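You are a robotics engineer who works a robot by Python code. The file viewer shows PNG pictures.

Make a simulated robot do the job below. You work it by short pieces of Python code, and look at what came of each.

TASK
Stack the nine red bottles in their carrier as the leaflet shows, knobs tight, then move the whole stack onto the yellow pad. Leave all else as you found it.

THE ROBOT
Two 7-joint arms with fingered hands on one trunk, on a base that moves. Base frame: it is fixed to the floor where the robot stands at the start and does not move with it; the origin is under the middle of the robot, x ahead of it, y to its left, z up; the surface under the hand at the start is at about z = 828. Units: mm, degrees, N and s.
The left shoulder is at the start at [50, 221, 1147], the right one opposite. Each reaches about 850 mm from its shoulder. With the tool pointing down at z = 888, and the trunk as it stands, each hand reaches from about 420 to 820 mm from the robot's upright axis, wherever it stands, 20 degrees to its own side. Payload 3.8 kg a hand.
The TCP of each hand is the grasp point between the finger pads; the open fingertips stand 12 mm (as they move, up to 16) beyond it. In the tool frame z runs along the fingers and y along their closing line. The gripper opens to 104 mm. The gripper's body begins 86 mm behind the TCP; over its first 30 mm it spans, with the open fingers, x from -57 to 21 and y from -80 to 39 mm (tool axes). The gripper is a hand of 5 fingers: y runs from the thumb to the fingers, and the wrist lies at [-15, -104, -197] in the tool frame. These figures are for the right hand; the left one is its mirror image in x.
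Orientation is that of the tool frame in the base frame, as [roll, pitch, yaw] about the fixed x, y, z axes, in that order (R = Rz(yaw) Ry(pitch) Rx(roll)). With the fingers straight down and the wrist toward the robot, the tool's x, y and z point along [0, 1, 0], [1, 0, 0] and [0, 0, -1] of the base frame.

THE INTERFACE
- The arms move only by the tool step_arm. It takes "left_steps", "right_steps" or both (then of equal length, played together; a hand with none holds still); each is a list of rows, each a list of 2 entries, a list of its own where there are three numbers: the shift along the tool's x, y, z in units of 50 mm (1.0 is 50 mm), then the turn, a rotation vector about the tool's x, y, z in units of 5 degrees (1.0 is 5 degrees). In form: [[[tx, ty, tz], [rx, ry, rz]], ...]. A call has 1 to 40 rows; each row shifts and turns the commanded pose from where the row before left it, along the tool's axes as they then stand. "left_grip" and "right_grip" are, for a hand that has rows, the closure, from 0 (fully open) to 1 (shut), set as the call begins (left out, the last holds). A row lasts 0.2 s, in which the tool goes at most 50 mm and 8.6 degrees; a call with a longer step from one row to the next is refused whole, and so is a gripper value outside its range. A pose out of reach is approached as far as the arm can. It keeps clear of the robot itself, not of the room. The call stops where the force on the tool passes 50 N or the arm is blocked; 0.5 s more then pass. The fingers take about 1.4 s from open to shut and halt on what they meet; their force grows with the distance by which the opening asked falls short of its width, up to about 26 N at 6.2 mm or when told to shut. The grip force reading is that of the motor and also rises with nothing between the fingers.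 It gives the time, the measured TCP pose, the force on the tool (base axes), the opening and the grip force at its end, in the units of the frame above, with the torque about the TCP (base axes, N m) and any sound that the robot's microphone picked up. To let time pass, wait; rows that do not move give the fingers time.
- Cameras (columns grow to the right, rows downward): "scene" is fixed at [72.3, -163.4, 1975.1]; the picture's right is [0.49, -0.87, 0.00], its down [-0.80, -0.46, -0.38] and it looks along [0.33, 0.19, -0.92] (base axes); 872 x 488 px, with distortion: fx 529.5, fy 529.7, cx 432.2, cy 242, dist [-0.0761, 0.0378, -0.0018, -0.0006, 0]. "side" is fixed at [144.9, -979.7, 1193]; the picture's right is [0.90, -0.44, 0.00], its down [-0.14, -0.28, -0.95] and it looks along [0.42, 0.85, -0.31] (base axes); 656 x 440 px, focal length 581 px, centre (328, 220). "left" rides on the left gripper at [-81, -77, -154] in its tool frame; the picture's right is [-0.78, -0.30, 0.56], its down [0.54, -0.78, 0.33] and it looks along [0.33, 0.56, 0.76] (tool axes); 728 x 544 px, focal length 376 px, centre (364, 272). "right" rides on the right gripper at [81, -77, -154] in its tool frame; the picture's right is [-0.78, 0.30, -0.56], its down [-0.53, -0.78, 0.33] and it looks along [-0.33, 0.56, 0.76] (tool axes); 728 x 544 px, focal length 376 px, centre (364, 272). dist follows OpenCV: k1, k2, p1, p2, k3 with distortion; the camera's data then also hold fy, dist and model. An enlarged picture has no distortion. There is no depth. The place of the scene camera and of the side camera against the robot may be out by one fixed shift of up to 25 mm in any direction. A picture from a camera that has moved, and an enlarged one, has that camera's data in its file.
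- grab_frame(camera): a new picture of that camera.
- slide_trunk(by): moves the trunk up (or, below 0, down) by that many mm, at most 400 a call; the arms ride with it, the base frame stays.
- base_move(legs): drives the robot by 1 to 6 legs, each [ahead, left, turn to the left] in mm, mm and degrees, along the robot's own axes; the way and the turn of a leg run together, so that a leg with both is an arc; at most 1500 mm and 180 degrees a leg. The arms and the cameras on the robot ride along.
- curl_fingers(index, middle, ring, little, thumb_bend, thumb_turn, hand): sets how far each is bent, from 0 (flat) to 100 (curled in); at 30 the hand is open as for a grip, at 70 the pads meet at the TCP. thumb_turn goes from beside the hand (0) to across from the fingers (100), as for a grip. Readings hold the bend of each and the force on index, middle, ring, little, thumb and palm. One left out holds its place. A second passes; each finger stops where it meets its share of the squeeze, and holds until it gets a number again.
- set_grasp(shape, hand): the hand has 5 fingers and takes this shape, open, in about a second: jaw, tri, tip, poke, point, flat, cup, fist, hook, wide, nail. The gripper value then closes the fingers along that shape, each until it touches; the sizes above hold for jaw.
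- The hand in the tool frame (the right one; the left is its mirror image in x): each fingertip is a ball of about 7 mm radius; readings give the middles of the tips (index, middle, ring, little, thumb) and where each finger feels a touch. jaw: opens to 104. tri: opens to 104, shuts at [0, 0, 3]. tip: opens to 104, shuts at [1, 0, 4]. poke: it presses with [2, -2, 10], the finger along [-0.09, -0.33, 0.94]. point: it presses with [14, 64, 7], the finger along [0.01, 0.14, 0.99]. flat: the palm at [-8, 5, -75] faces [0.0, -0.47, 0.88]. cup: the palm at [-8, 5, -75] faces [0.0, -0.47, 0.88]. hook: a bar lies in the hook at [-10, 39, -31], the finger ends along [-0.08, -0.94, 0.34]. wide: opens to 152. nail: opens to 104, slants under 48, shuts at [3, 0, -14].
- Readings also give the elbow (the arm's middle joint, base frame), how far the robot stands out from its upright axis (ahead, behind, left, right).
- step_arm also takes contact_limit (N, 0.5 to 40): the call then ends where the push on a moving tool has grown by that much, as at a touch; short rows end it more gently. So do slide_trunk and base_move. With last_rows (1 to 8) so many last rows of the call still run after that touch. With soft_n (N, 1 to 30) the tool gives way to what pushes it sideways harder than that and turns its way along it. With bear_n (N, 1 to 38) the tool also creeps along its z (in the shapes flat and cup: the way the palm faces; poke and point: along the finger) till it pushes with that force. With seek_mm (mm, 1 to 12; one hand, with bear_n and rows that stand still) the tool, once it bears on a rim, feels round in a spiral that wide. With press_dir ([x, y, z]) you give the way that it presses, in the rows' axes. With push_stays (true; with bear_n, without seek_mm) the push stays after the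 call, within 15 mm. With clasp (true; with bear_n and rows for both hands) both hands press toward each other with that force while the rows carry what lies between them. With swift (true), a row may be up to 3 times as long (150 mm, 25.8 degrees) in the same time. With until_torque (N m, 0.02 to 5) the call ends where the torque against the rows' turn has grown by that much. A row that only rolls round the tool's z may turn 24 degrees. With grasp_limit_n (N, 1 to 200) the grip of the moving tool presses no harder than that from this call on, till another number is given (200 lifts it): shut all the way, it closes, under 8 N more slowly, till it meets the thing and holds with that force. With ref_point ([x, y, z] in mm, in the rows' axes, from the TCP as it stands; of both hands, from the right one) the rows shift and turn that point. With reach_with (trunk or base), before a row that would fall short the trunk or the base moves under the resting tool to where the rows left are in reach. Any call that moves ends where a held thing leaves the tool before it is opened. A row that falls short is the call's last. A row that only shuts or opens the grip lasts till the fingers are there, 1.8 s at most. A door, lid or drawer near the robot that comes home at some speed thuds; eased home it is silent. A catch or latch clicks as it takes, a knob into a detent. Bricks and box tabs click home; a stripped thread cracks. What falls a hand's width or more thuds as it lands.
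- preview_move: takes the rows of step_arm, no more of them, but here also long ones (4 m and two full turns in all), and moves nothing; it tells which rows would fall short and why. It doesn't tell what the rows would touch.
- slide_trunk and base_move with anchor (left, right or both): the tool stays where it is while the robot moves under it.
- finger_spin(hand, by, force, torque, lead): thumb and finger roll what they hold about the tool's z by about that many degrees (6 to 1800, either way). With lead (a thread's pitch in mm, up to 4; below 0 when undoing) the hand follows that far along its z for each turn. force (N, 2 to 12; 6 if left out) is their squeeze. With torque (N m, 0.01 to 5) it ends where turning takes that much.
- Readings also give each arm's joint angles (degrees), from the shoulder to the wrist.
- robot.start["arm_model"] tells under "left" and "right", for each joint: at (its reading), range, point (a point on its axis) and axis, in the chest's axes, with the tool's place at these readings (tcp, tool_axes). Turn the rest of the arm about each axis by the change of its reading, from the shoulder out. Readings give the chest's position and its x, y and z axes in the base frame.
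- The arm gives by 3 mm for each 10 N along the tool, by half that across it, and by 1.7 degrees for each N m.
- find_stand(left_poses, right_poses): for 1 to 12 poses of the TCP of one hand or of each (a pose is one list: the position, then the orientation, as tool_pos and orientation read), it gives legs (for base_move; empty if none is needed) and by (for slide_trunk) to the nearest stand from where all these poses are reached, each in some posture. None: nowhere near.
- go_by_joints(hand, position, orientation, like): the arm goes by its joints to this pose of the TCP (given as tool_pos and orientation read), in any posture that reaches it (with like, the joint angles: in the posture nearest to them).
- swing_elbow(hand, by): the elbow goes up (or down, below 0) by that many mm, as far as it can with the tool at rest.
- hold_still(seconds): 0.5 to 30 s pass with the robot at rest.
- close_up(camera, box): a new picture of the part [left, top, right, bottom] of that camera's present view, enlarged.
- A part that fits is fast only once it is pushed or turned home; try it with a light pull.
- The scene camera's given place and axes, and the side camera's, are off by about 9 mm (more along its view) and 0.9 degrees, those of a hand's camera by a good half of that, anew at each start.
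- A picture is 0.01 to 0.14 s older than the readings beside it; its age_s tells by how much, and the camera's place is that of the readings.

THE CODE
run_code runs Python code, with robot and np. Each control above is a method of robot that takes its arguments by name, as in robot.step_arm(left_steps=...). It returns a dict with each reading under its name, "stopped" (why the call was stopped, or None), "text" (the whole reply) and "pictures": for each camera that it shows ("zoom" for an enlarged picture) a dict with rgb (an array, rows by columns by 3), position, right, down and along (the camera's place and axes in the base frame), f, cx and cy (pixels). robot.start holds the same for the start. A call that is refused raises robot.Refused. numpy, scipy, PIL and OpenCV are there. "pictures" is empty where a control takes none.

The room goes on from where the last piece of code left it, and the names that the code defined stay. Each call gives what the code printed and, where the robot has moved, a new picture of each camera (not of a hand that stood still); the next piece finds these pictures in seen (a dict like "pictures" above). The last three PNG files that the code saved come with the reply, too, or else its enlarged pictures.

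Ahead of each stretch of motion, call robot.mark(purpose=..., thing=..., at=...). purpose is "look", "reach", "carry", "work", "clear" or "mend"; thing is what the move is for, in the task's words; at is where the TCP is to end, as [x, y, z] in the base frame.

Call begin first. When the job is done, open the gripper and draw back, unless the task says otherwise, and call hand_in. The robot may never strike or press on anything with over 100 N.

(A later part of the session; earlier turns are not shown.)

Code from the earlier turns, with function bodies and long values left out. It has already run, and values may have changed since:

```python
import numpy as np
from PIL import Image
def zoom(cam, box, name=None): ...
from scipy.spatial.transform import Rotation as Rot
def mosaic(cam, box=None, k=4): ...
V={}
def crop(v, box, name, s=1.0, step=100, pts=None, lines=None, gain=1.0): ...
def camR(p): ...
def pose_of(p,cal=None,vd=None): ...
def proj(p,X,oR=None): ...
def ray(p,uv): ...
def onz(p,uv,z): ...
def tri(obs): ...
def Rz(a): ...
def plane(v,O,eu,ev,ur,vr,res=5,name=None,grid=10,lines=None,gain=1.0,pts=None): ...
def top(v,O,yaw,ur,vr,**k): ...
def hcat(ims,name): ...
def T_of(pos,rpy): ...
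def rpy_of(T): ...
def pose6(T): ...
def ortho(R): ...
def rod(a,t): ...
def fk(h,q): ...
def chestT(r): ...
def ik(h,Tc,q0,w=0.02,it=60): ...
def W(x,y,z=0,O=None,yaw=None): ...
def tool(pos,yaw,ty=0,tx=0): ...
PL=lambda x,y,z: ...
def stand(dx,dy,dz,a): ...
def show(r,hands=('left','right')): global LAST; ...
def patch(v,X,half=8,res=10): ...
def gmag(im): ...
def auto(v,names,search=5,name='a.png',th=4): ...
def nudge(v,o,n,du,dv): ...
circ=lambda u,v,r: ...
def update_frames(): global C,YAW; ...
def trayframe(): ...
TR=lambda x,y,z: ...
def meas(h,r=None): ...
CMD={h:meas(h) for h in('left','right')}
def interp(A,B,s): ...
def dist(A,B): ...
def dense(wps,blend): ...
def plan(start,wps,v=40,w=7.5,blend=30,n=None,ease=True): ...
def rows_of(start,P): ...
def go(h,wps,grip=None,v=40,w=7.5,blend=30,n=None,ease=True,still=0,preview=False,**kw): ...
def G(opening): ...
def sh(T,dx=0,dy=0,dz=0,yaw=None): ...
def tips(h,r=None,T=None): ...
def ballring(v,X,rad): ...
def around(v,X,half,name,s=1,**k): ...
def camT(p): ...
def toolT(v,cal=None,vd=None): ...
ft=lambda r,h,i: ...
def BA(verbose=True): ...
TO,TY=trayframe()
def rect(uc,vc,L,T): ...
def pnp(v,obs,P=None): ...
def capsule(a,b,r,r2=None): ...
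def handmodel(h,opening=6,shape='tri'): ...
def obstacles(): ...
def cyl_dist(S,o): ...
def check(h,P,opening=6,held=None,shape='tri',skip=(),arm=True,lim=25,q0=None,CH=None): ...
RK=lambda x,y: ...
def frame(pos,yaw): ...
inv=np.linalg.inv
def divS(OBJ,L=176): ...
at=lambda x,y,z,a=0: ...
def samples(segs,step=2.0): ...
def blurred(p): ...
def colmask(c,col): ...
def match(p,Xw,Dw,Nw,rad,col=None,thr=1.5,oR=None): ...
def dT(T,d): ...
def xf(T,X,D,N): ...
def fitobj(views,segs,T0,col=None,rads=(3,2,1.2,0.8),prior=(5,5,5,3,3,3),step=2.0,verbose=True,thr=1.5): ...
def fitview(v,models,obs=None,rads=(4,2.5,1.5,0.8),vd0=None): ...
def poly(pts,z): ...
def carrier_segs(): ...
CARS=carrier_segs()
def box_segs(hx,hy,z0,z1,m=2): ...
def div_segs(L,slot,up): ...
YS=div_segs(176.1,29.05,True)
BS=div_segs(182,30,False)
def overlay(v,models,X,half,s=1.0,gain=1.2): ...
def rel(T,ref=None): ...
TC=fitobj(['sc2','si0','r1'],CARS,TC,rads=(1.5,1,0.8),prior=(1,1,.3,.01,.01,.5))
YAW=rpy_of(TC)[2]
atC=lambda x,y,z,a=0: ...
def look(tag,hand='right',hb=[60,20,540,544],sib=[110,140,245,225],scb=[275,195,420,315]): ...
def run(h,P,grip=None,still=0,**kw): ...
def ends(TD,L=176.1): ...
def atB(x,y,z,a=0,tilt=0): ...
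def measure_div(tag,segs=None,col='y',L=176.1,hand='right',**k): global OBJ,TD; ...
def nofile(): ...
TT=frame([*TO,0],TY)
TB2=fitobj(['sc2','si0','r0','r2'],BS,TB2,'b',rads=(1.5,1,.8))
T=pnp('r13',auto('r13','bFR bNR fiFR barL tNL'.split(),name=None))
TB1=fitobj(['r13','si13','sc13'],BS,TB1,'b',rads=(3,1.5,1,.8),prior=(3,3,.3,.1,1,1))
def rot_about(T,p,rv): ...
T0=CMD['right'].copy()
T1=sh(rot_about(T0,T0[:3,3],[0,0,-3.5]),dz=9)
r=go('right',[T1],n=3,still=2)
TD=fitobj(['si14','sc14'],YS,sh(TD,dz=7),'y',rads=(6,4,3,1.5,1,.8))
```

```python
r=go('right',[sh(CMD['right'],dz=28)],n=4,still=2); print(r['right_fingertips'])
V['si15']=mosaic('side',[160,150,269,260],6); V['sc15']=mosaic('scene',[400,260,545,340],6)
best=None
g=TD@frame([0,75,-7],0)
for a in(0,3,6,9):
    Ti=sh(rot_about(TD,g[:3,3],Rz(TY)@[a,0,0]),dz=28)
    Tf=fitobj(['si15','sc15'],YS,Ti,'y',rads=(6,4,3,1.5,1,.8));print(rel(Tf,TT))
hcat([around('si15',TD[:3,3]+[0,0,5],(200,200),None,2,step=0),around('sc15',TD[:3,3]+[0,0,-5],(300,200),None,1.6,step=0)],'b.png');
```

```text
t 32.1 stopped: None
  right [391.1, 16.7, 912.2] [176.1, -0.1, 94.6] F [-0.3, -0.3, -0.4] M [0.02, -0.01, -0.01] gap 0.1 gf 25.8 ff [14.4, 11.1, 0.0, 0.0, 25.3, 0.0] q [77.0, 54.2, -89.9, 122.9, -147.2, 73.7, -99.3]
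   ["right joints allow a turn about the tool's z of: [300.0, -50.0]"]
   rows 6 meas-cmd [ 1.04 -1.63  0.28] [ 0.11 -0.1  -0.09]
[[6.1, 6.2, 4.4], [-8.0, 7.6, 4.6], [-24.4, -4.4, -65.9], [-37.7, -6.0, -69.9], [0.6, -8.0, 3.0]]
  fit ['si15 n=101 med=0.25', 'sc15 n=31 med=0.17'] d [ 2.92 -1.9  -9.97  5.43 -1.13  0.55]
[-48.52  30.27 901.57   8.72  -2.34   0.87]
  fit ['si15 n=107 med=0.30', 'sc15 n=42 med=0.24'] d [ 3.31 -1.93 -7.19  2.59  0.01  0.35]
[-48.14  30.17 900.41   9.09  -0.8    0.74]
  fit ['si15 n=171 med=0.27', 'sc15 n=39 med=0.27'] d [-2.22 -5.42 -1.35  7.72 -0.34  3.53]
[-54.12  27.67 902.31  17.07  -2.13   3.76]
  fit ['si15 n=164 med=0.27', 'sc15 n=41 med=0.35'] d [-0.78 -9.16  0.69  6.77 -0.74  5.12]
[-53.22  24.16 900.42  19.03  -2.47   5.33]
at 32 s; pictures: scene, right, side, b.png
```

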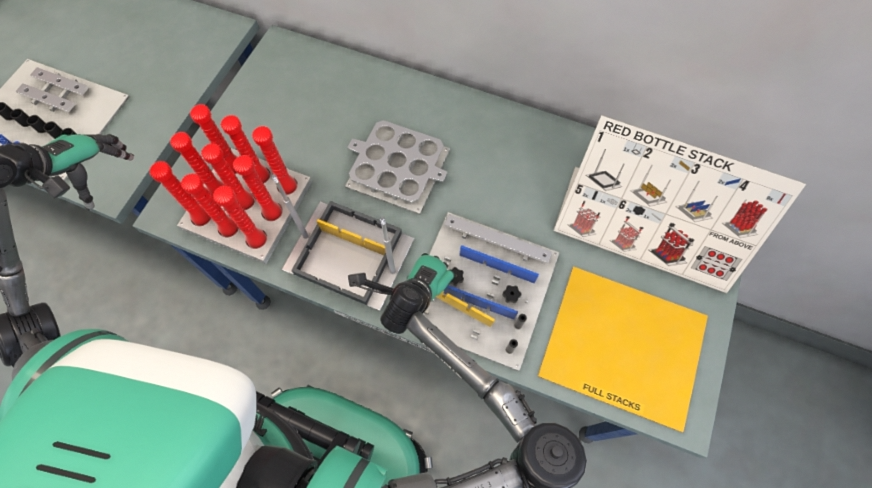

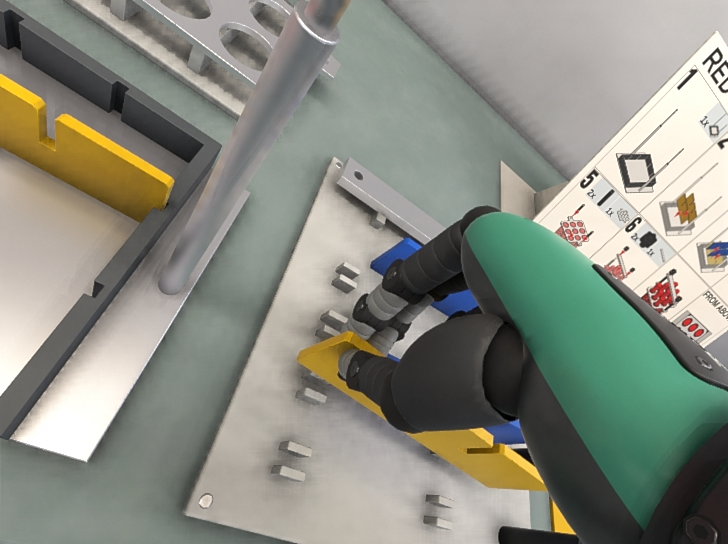

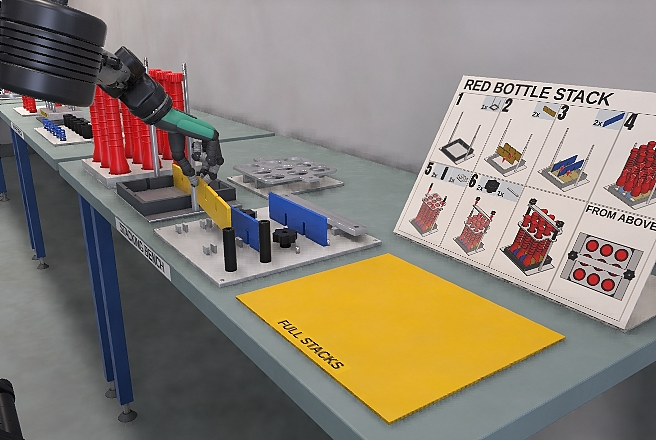

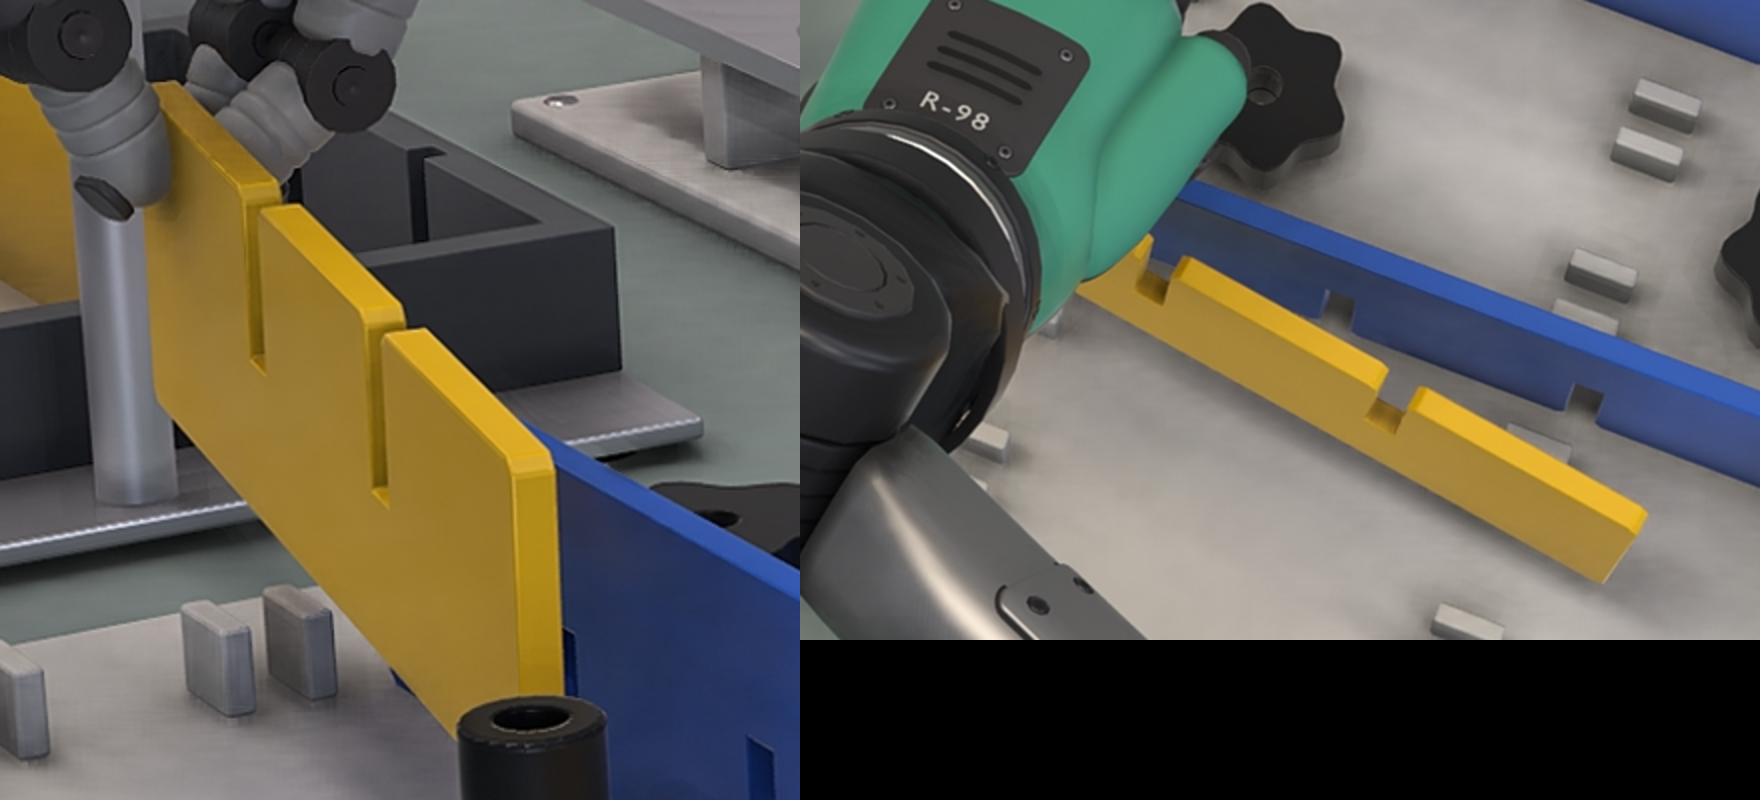

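```python
V['r15']=mosaic('right',[60,20,560,544],3)
T=pnp('r15',auto('r15','bFR bNR fiFR barL tNL'.split(),name=None)); CMD['right']=T
Ti=sh(rot_about(rot_about(TD,g[:3,3],Rz(TY)@[3,0,0]),g[:3,3],[0,0,-7]),dz=28)
TD=fitobj(['si15','sc15','r15'],YS,Ti,'y',rads=(8,6,4,3,1.5,1,.8),prior=(10,10,10,8,8,8));print(rel(TD,TT))
OBJ=inv(T)@TD; print(OBJ[:3,3])
print([(inv(TT)@TD@[0,s*88,-50,1])[:3] for s in(1,-1)])
print('tips in divider frame',(tips('right',T=T)-TD[:3,3])@TD[:3,:3])
hcat([overlay('si15',[(YS,TD)],TD[:3,3]+[0,0,-15],(200,200),2),overlay('r15',[(YS,TD)],T[:3,3]+[0,-30,-25],(400,300),1.3)],'b.png');
```

```text
r15 vd [-0.72 -0.04  1.38 -0.02 -0.02 -0.03] {'bFR': [-0.2, 0.9], 'bNR': [-0.7, 0.5], 'fiFR': [0.2, -0.2], 'barL': [0.5, -0.4], 'tNL': [0.4, -0.7]}
  fit ['si15 n=321 med=0.07', 'sc15 n=235 med=0.13', 'r15 n=241 med=0.07'] d [-0.66 -2.65  4.29 -3.18  0.22 -0.66]
[-61.35  30.5  911.88   3.35  -0.12  -7.23]
[-75.64  -5.11  -0.47]
[array([-49.84, 120.54, 867.11]), array([-71.93, -53.77, 856.83])]
tips in divider frame [[ 6.35 81.95 -8.73]
 [ 8.66 67.99 -8.04]
 [-7.09 54.5  62.34]
 [-8.1  41.35 66.97]
 [-7.53 75.58 -7.95]]
at 32 s; pictures: b.png
```

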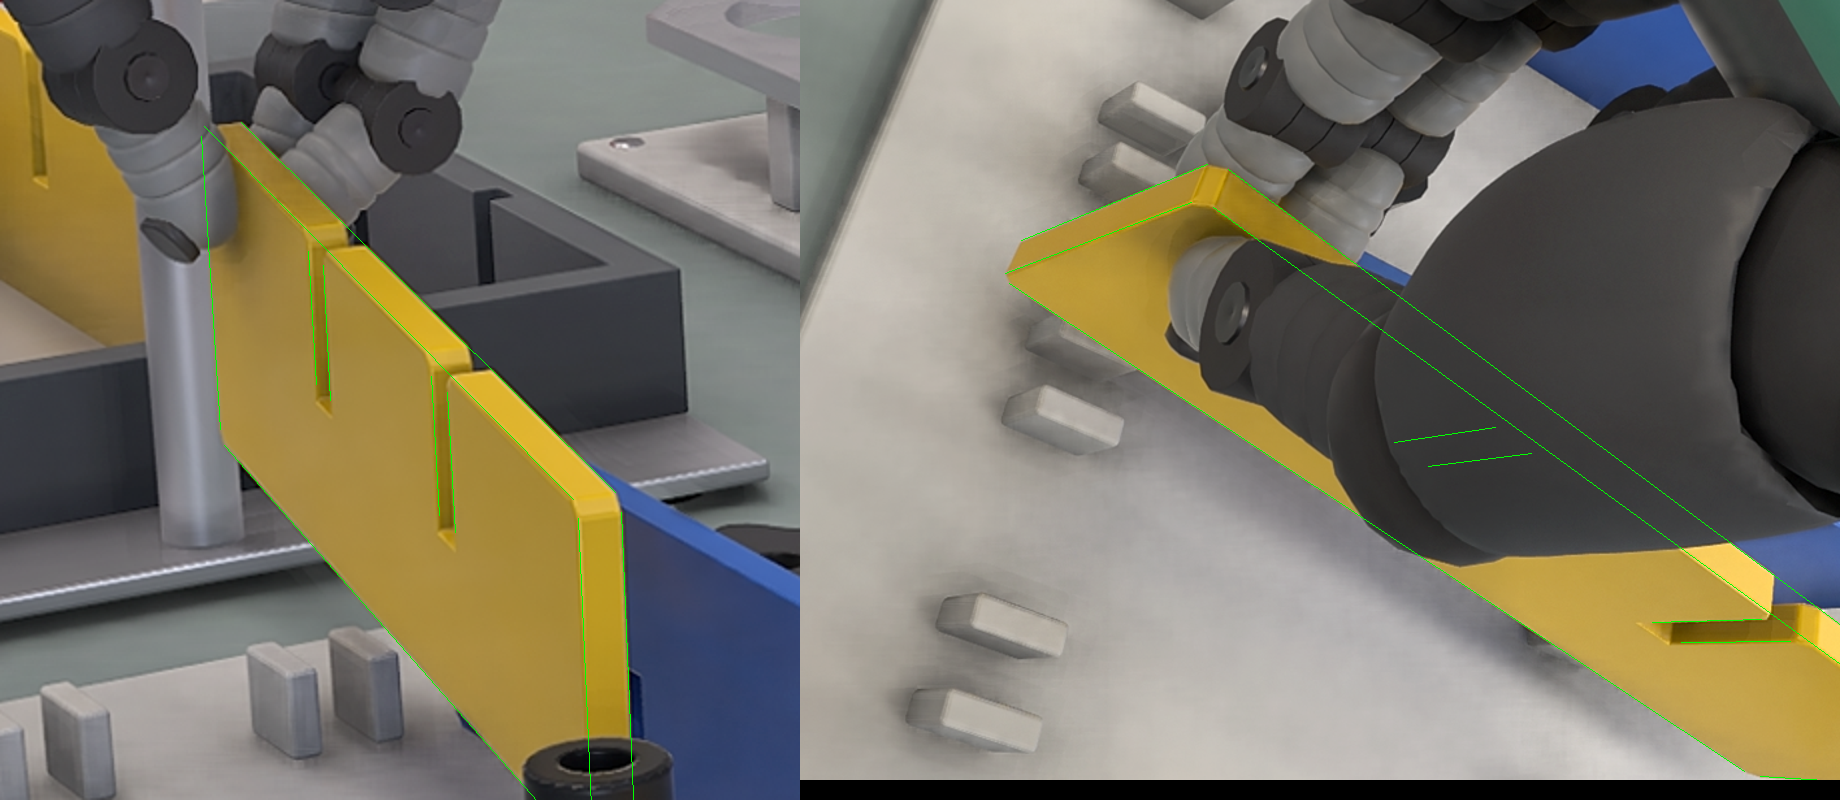

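```python
def atB(x,y,z,a=0,tilt=0,roll=0):
    T=frame([x,y,z],a); T[:3,:3]=T[:3,:3]@Rot.from_euler('yx',[tilt,roll],degrees=True).as_matrix()
    return TC@T@frame([0,0,50],0)@inv(OBJ)
print(rel(TD))
wps=[atB(-75,-255,30,-3,0,3),atB(-78,-150,30,0,0,3),atB(-72,-3,28,0,0,3),atB(-30,0,22,0,0,2.5),atB(-30,0,8,0,0,2.5)]
P=go('right',wps,v=24,blend=[25,40,20,10],preview=True)
check('right',P,held=divS(OBJ));
```

```text
[ -31.29 -279.67   58.73    3.32   -0.04   -6.31]
17 every row is in reach
right fingertips at the last pose, as now bent (base frame): [[355.0, 300.0, 906.0], [358.0, 286.0, 906.0], [345.0, 267.0, 975.0], [345.0, 255.0, 980.0], [341.0, 292.0, 906.0]]
  check right rows 17 joint margin 12 q_end [  99.   -2. -111.   90. -129.   73.  -79.] [((11.9, 15.0), ('fingers', 'rodL')), ((12.3, 16.0), ('palm', 'rodL')), ((18.2, 15.0), ('palm', 'rodLup')), ((24.2, 14.7), ('fingers', 'rodLup'))]
at 32 s; pictures: scene, side
```

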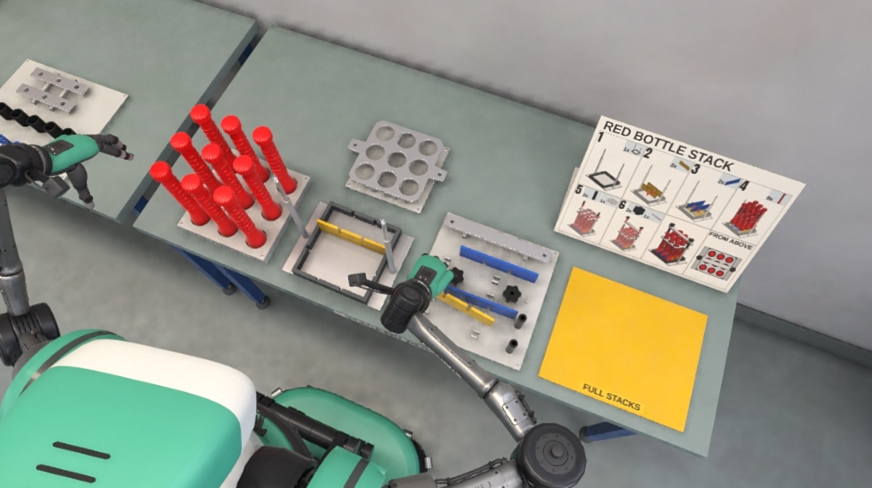

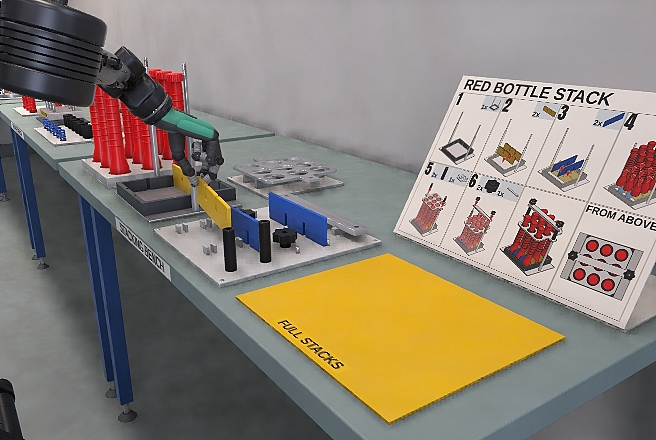

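```python
r=go('right',wps,v=24,blend=[25,40,20,10],still=2); print(r['right_fingertips'])
def measure_div(tag,segs=None,col='y',L=176.1,hand='right',rads=(3,2,1.2,.8),**k):
    global TD,OBJ
    vs=look(tag,hand,**k)
    T=fitview(vs[0],[(CARS,TC)]); print('  tool-cmd',T[:3,3]-CMD[hand][:3,3],np.degrees(Rot.from_matrix(T[:3,:3]@CMD[hand][:3,:3].T).as_rotvec())); CMD[hand]=T
    TD=fitobj(vs,segs or YS,T@OBJ,col,rads=rads); OBJ=inv(T)@TD; print('  fitted',rel(TD),ends(TD,L))
    hcat([overlay(vs[1],[(CARS,TC),(segs or YS,TD)],TD[:3,3]+[0,0,-25],(260,170),1.7),overlay(vs[2],[(CARS,TC),(segs or YS,TD)],TD[:3,3]+[0,0,-25],(280,260),1.3)],'b.png')
    return vs
measure_div('16',rads=(7,5,3,2,1.2,.8),hb=[60,20,560,544]);
```

```text
t 36.0 stopped: None
  right [348.8, 291.3, 909.9] [176.0, 0.9, 100.7] F [-0.3, -0.1, -0.2] M [0.02, -0.01, -0.01] gap 0.1 gf 26.2 ff [13.4, 12.1, 0.0, 0.0, 25.4, 0.1] q [80.8, 2.3, -93.9, 89.9, -145.3, 84.2, -91.3]
   ["right joints allow a turn about the tool's z of: [60.0, -60.0]"]
   rows 19 meas-cmd [ 0.57 -1.44 -0.25] [-0.17 -0.05 -0.18]
[[6.1, 6.2, 4.4], [-8.0, 7.6, 4.6], [-24.4, -4.4, -65.9], [-37.7, -6.0, -69.9], [0.3, -8.1, 3.0]]
  view r16 vd [ 1.08  0.92  0.08 -0.07 -0.17 -0.09] n 389 med 0.08
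  tool-cmd [ 1.53 -0.11 -0.81] [-0.21 -0.21 -0.21]
  fit ['r16 n=232 med=0.07', 'si16 n=347 med=0.12', 'sc16 n=304 med=0.12'] d [ 2.36 -0.66 -0.86  0.45  0.4   1.55]
  fitted [-26.53  -3.42  56.58   2.77   0.15   1.34] [array([-28.76,  86.91,  10.9 ]), array([-24.68, -88.93,   2.37])]
at 36 s; pictures: scene, right, side, b.png
```

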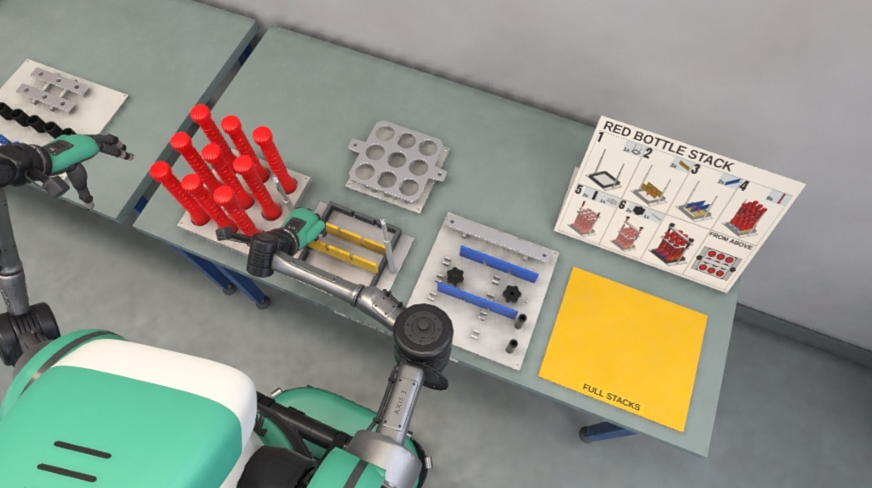

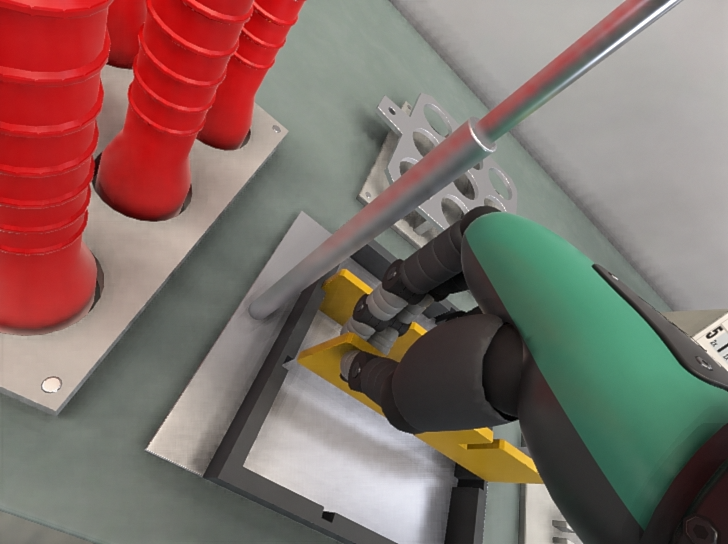

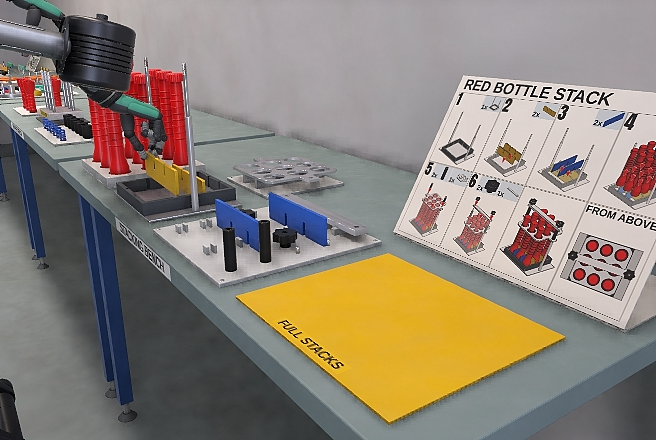

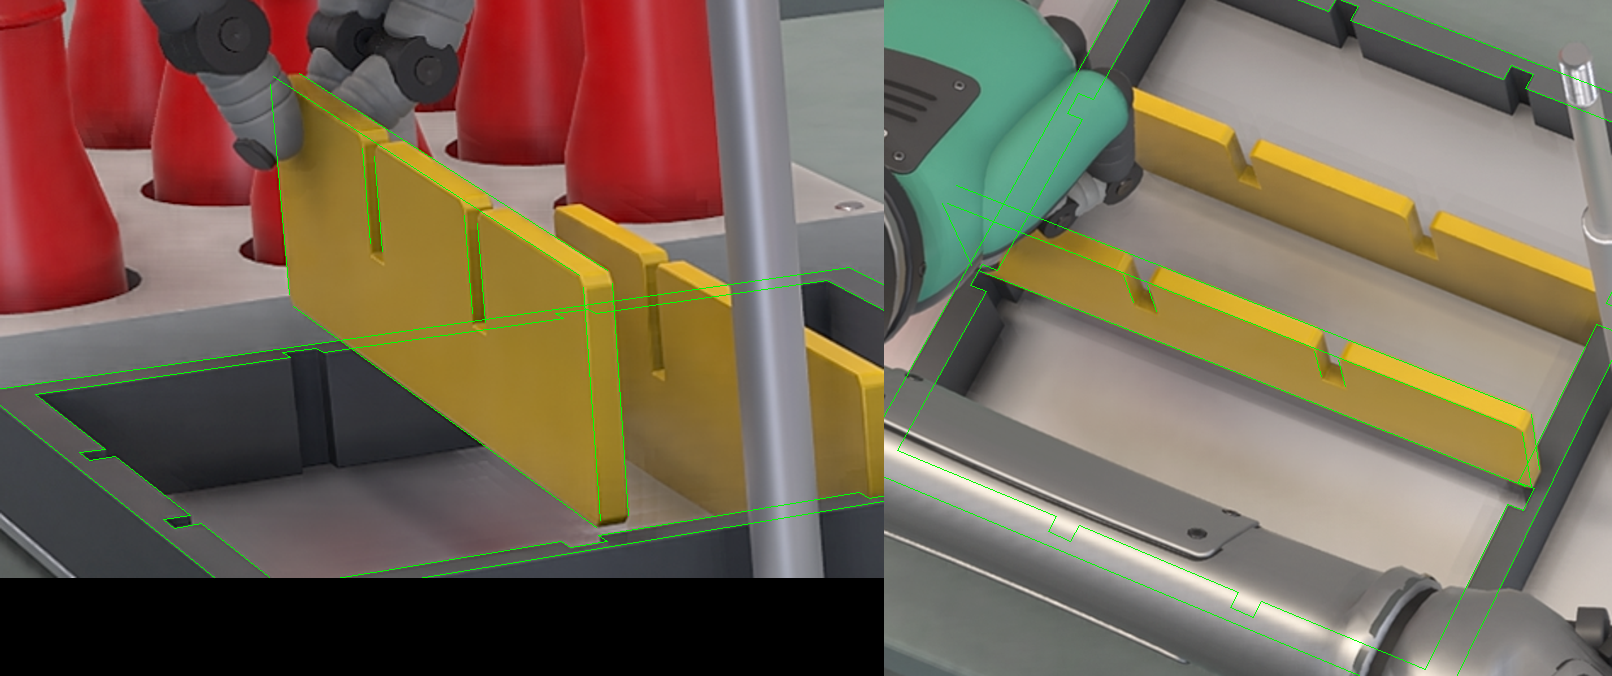

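```python
robot.mark(purpose="work",thing="second yellow divider",at=list(atB(-30,0,-26)[:3,3]))
r=go('right',[atB(-30,0.4,5.0,0,0,2.0)],n=2,still=2)
measure_div('17',hb=[60,20,560,544]);
```

```text
t 36.9 stopped: None
  right [346.9, 294.4, 906.9] [175.7, 1.3, 99.7] F [0.0, 0.6, -0.3] M [-0.01, 0.01, -0.01] gap 0.1 gf 26.0 ff [13.1, 12.9, 0.0, 0.0, 26.0, 0.0] q [80.6, 1.1, -94.3, 89.0, -145.6, 85.3, -90.3]
   ["right joints allow a turn about the tool's z of: [60.0, -60.0]"]
   rows 4 meas-cmd [-0.94 -0.09  0.21] [0.44 0.05 0.38]
  view r17 vd [ 1.58  1.09 -0.46 -0.08 -0.13 -0.11] n 390 med 0.06
  tool-cmd [-0.16  0.44  0.02] [0.39 0.03 0.28]
  fit ['r17 n=227 med=0.08', 'si17 n=347 med=0.11', 'sc17 n=303 med=0.11'] d [-0.32 -0.02  0.79 -0.51 -0.3  -0.14]
  fitted [-30.05  -0.87  55.25   1.84  -0.24   0.14] [array([-30.08,  88.74,   8.11]), array([-29.61, -87.27,   2.45])]
at 37 s; pictures: scene, side, b.png
```

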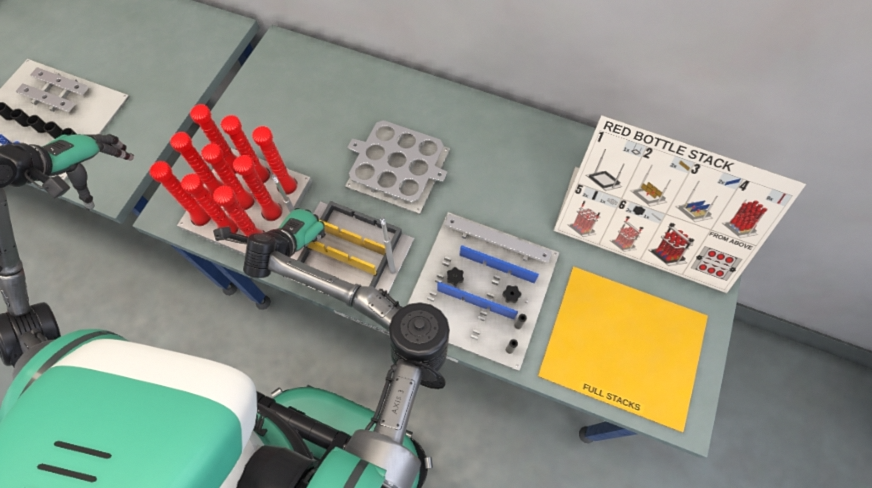

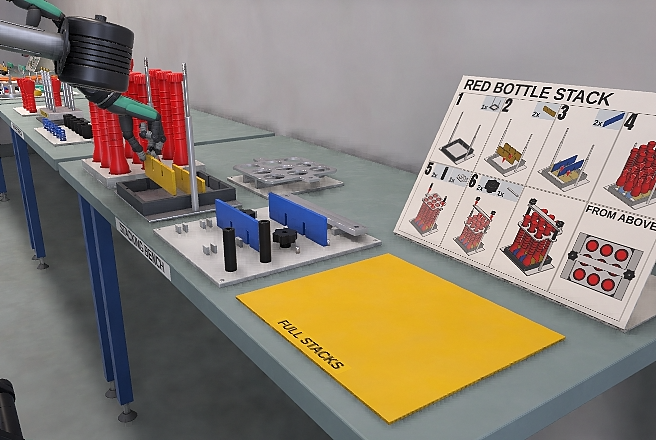

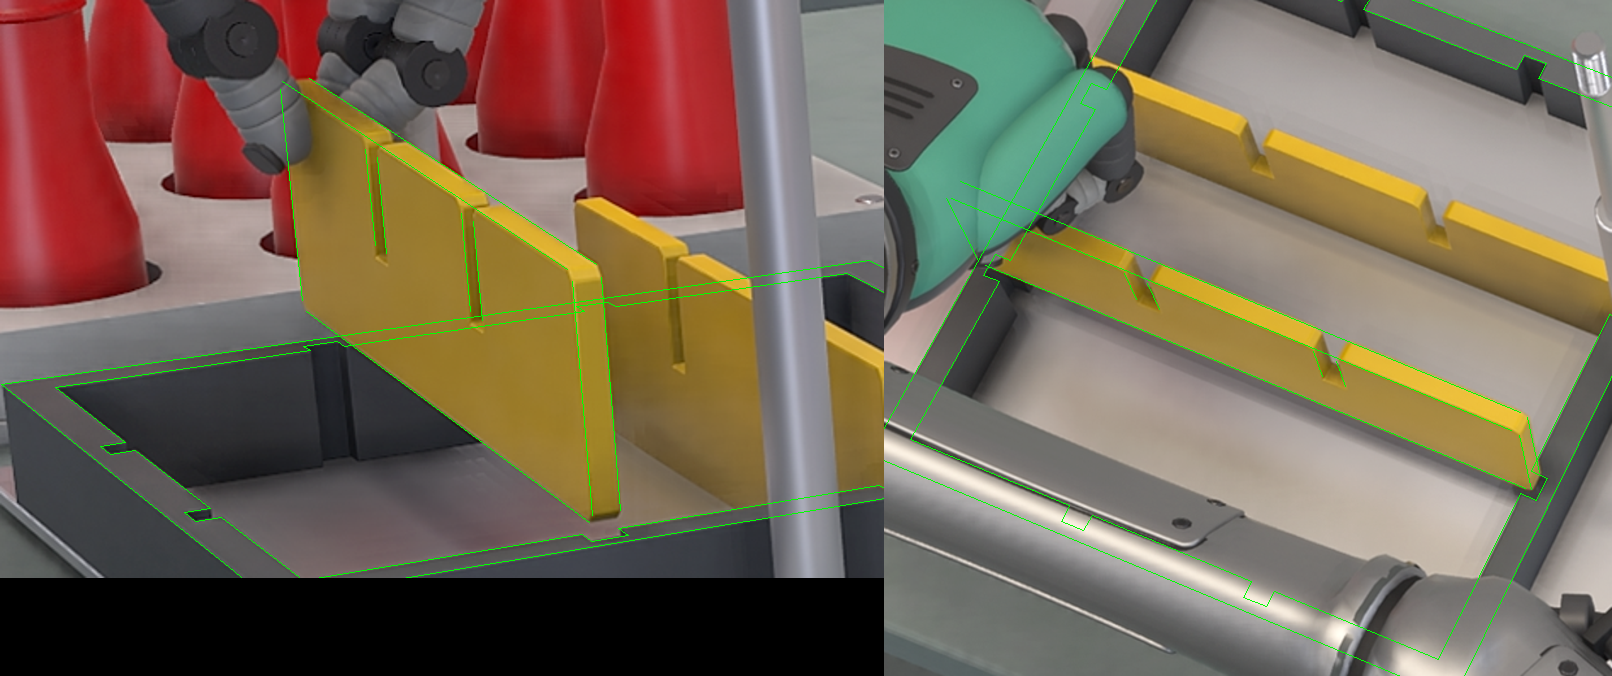

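```python
T0=CMD['right'].copy()
r=run('right',[sh(T0,dx=-0.1,dz=-1.5),sh(T0,dx=-0.15,dz=-3.5),sh(T0,dx=-0.15,dz=-6.5)],still=2,contact_limit=4)
measure_div('18',hb=[60,20,560,544]);
```

```text
t 38.2 stopped: None
  right [346.3, 294.7, 900.2] [175.7, 1.3, 99.7] F [0.4, 0.5, -0.8] M [0.03, -0.01, 0.0] gap 0.1 gf 25.6 ff [12.9, 13.1, 0.0, 0.0, 26.1, 0.0] q [80.1, 1.0, -94.9, 88.5, -146.1, 84.6, -89.9]
   ["right joints allow a turn about the tool's z of: [60.0, -60.0]"]
   rows 5 meas-cmd [-1.22 -0.21 -0.01]
  view r18 vd [ 0.35  0.93 -0.15 -0.1  -0.12 -0.08] n 384 med 0.06
  tool-cmd [ 0.12  0.25 -0.23] [0.03 0.01 0.01]
  fit ['r18 n=229 med=0.09', 'si18 n=339 med=0.11', 'sc18 n=304 med=0.11'] d [-0.09 -0.05  0.09 -0.04 -0.06 -0.05]
  fitted [-30.14  -0.68  48.57   1.83  -0.29   0.1 ] [array([-30.06,  88.92,   1.41]), array([-29.72, -87.09,  -4.22])]
at 38 s; pictures: scene, right, side, b.png
```

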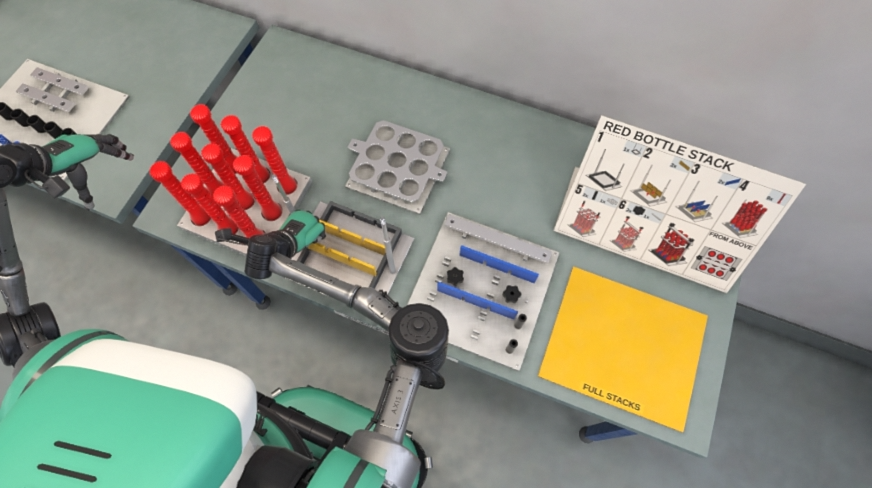

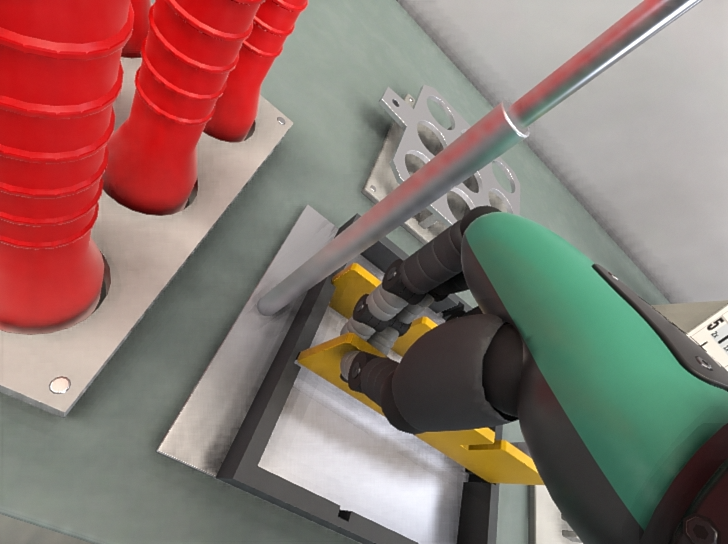

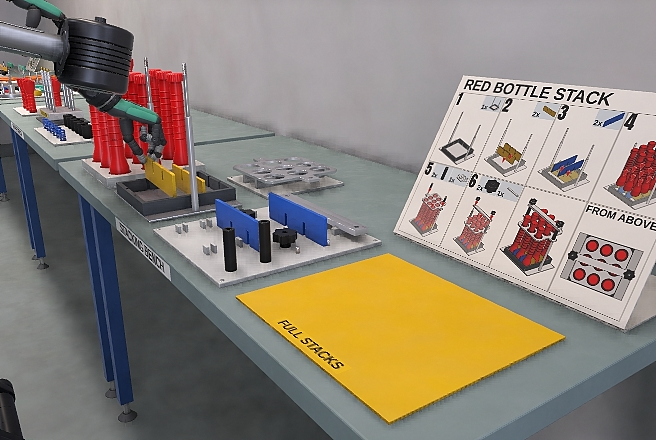

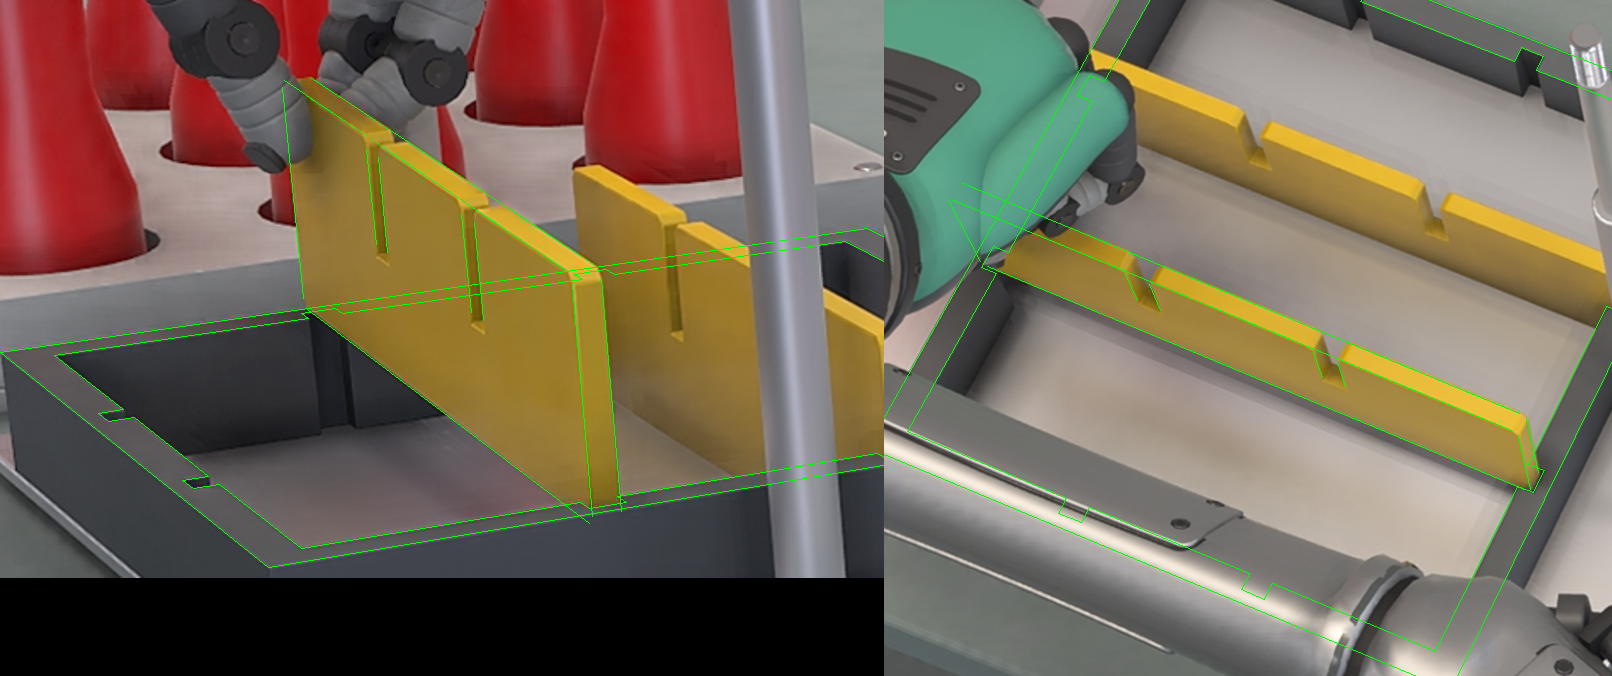

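```python
T0=CMD['right'].copy()
r=run('right',[sh(T0,dy=y,dz=-d) for y,d in((-.4,1.5),(-.5,3.5),(-.5,7),(-.4,12),(-.3,17),(-.1,21),(.1,24),(.3,26.5),(.4,29))],still=1,contact_limit=5)
vs=look('19',hb=None)
TD=fitobj(vs,YS,TC@frame([-30,0,24],0),'y'); print(rel(TD),ends(TD)); print(rel(fitobj(vs,CARS,TC,rads=(1.5,1,0.8),prior=(1,1,.3,.01,.01,.5))));nofile()
```

```text
t 40.4 stopped: None
  right [347.6, 293.8, 873.3] [176.0, 1.8, 99.7] F [0.3, 1.1, 2.8] M [0.02, -0.03, -0.04] gap 0.1 gf 26.3 ff [13.3, 13.8, 0.1, 0.0, 25.6, 0.0] q [78.2, 0.0, -97.3, 86.0, -147.6, 82.5, -89.0]
   ["right joints allow a turn about the tool's z of: [50.0, -60.0]"]
   rows 10 meas-cmd [ 0.01 -1.76  2.32]
  fit ['si19 n=277 med=0.16', 'sc19 n=277 med=0.10'] d [-0.02 -0.56  0.1   0.08 -0.36  0.35]
[-30.09  -0.55  24.1    0.03  -0.37   0.35] [array([-30.31,  87.53, -25.84]), array([-29.22, -88.57, -25.95])]
  fit ['si19 n=649 med=0.10', 'sc19 n=497 med=0.08'] d [ 0.03  0.   -0.01  0.01 -0.01 -0.02]
[ 0.03  0.   -0.01  0.01 -0.01 -0.02]
at 40 s; pictures: scene, right, side, a.png
```

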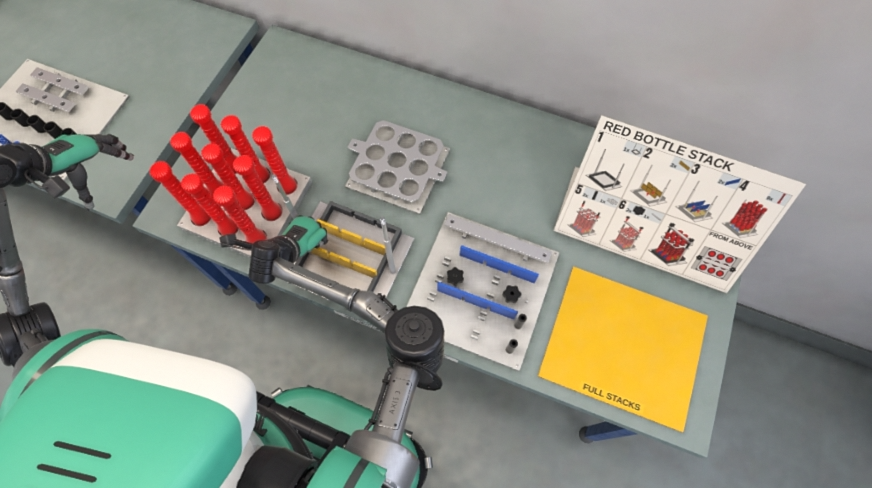

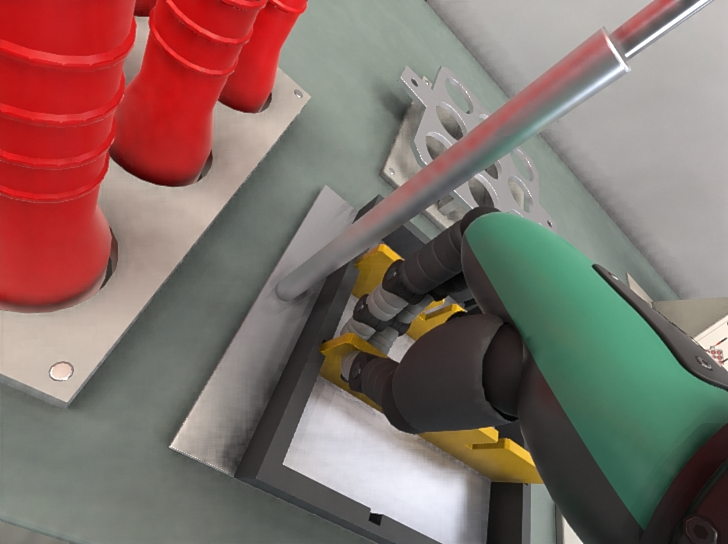

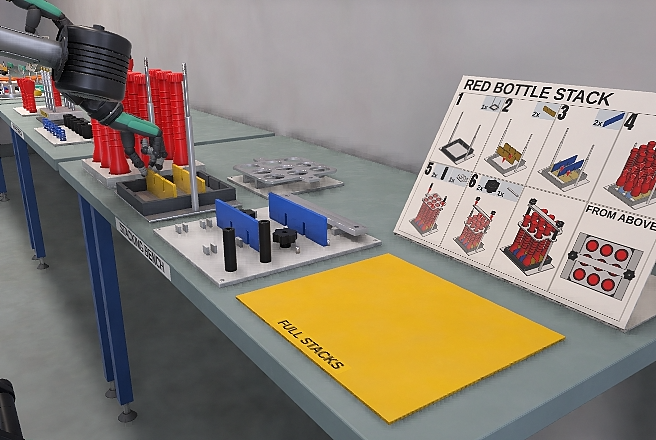

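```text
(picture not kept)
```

```python
def grasp_on(TB,lean,off=0,depth=9.5):
    return tool((TB@[0,off,-depth,1])[:3],rpy_of(TB)[2],lean,-4)
def atD(OBJ,x,y,z,a): return TC@frame([x,y,z+50],a)@inv(OBJ)
for nm,TB,ys in(('B1',TB1,-29),('B2',TB2,29)):
  for lean in(-15,-22,-30):
    Gp=grasp_on(TB,lean); O_=inv(Gp)@TB
    print(nm,lean,rel(TB)[:2])
    P0=plan(CMD['right'],[sh(CMD['right'],dz=45),tool(W(-78,0,925),YAW,0,-4),tool(W(-85,-230,930),TY,lean/2,-4),sh(Gp,dz=45),Gp],32,blend=[20,45,40,20])
    q=check('right',P0,14)
    P=plan(Gp,[sh(Gp,dz=62),atD(O_,-85,-200,42,10),atD(O_,-85,-40,42,35),atD(O_,-50,ys,42,90),atD(O_,0,ys,38,90),atD(O_,0,ys,-26,90)],30,blend=[25,40,40,25,10])
    check('right',P,held=divS(O_,182),q0=q)
```

```text
B1 -15 [   1.04 -315.24]
  check right rows 18 joint margin 9 q_end [  89.   60. -109.  116. -151.   65. -109.] [((9.2, 0.0), ('fingers', 'rodL')), ((9.6, 0.0), ('palm', 'rodL')), ((23.3, 1.0), ('palm', 'rodLup'))]
  check right rows 24 joint margin -84 q_end [  79.   29.  -92.   88.  -90.   38. -172.] [((-19.4, 23.0), ('wrist', 'rodRup')), ((-19.3, 23.0), ('wrist', 'rodR')), ((-12.6, 23.0), ('forearm', 'rodRup')), ((1.3, 23.0), ('palm', 'rodR')), ((3.0, 19.7), ('palm', 'rodRup')), ((6.9, 13.0), ('held', 'rodR')), ((9.0, 23.0), ('camera', 'rodRup')), ((10.7, 23.0), ('camera', 'rodR'))]
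B1 -22 [   1.04 -315.24]
  check right rows 18 joint margin 9 q_end [  92.   56. -114.  116. -152.   71. -108.] [((9.2, 0.0), ('fingers', 'rodL')), ((9.6, 0.0), ('palm', 'rodL')), ((23.3, 1.0), ('palm', 'rodLup'))]
  check right rows 24 joint margin 0 q_end [ 114.   15. -141.   96. -137.   -2. -147.] [((-4.6, 22.0), ('wrist', 'rodR')), ((-2.1, 22.0), ('wrist', 'rodRup')), ((1.3, 23.0), ('palm', 'rodR')), ((3.8, 21.7), ('palm', 'rodRup')), ((6.9, 13.0), ('held', 'rodR')), ((17.3, 22.0), ('forearm', 'rodRup')), ((24.2, 21.3), ('thumb', 'rodR'))]
B1 -30 [   1.04 -315.24]
  check right rows 18 joint margin 10 q_end [  96.   49. -120.  114. -153.   77. -107.] [((9.2, 0.0), ('fingers', 'rodL')), ((9.6, 0.0), ('palm', 'rodL')), ((23.3, 1.0), ('palm', 'rodLup'))]
  check right rows 24 joint margin 12 q_end [ 104.   25. -129.  101. -146.   11. -154.] [((6.9, 13.0), ('held', 'rodR')), ((10.0, 23.0), ('palm', 'rodR')), ((12.5, 21.0), ('palm', 'rodRup')), ((12.7, 23.0), ('wrist', 'rodR')), ((15.2, 21.0), ('wrist', 'rodRup'))]
B2 -15 [  99.16 -329.36]
  check right rows 21 joint margin 9 q_end [  90.   49. -107.   93. -142.   55. -118.] [((9.2, 0.0), ('fingers', 'rodL')), ((9.6, 0.0), ('palm', 'rodL')), ((23.4, 1.0), ('palm', 'rodLup'))]
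  check right rows 27 joint margin -74 q_end [  83.   19.  -98.   83.  -90.   34. -172.] [((-8.8, 26.0), ('wrist', 'rodRup')), ((-8.0, 26.0), ('forearm', 'rodRup')), ((7.5, 26.0), ('wrist', 'rodR')), ((12.6, 15.3), ('held', 'rodR')), ((17.1, 26.0), ('forearm', 'rodR'))]
B2 -22 [  99.16 -329.36]
  check right rows 21 joint margin 9 q_end [  92.   45. -112.   93. -144.   60. -117.] [((9.2, 0.0), ('fingers', 'rodL')), ((9.6, 0.0), ('palm', 'rodL')), ((23.4, 1.0), ('palm', 'rodLup'))]
  check right rows 27 joint margin 2 q_end [ 112.    6. -139.   90. -132.   -0. -145.] [((10.7, 24.3), ('wrist', 'rodRup')), ((12.6, 15.3), ('held', 'rodR')), ((13.7, 26.0), ('forearm', 'rodRup')), ((18.1, 26.0), ('wrist', 'rodR')), ((23.6, 26.0), ('forearm', 'rodR'))]
B2 -30 [  99.16 -329.36]
  check right rows 21 joint margin 10 q_end [  94.   40. -117.   91. -146.   66. -116.] [((9.2, 0.0), ('fingers', 'rodL')), ((9.6, 0.0), ('palm', 'rodL')), ((22.6, 17.0), ('camera', 'rodR')), ((23.4, 1.0), ('palm', 'rodLup')), ((24.9, 17.0), ('camera', 'rodRup'))]
  check right rows 27 joint margin 13 q_end [ 103.   15. -127.   95. -145.   14. -151.] [((12.6, 15.3), ('held', 'rodR')), ((21.3, 2.7), ('camera', 'rodR')), ((21.8, 2.7), ('camera', 'rodRup'))]
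at 40 s; pictures: none, as the robot has not moved
```

```python
for nm,TB,ys in(('B1',TB1,-29),('B2',TB2,29)):
  for lean in(-28,-35):
    Gp=grasp_on(TB,lean); O_=inv(Gp)@TB
    P=[sh(CMD['right'],dz=45),tool(W(-78,0,925),YAW,0,-4),tool(W(-85,-230,930),TY,lean/2,-4),sh(Gp,dz=45),Gp,sh(Gp,dz=62),atD(O_,-90,-200,42,5),atD(O_,-92,-30,42,30),atD(O_,-50,ys,42,90),atD(O_,0,ys,38,90),atD(O_,0,ys,-26,90)]
    r=robot.preview_move(right_steps=rows_of(CMD['right'],P)); print(nm,lean,r['text'])
print(r.keys())
```

```text
B1 -28 every row is in reach
right fingertips at the last pose, as now bent (base frame): [[385.0, 200.0, 863.0], [397.0, 201.0, 870.0], [382.0, 184.0, 937.0], [391.0, 183.0, 947.0], [393.0, 186.0, 866.0]]
B1 -35 every row is in reach
right fingertips at the last pose, as now bent (base frame): [[386.0, 200.0, 862.0], [396.0, 201.0, 871.0], [374.0, 183.0, 936.0], [381.0, 182.0, 947.0], [393.0, 186.0, 866.0]]
B2 -28 every row is in reach
right fingertips at the last pose, as now bent (base frame): [[378.0, 258.0, 863.0], [390.0, 259.0, 870.0], [375.0, 242.0, 937.0], [384.0, 241.0, 947.0], [386.0, 244.0, 866.0]]
B2 -35 every row is in reach
right fingertips at the last pose, as now bent (base frame): [[379.0, 258.0, 862.0], [389.0, 259.0, 871.0], [367.0, 241.0, 936.0], [375.0, 239.0, 947.0], [386.0, 243.0, 866.0]]
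dict_keys(['stopped', 'text', 'every row is in reach', 'right fingertips at the last pose, as now bent (base frame)', 'pictures'])
at 40 s; pictures: scene, side
```

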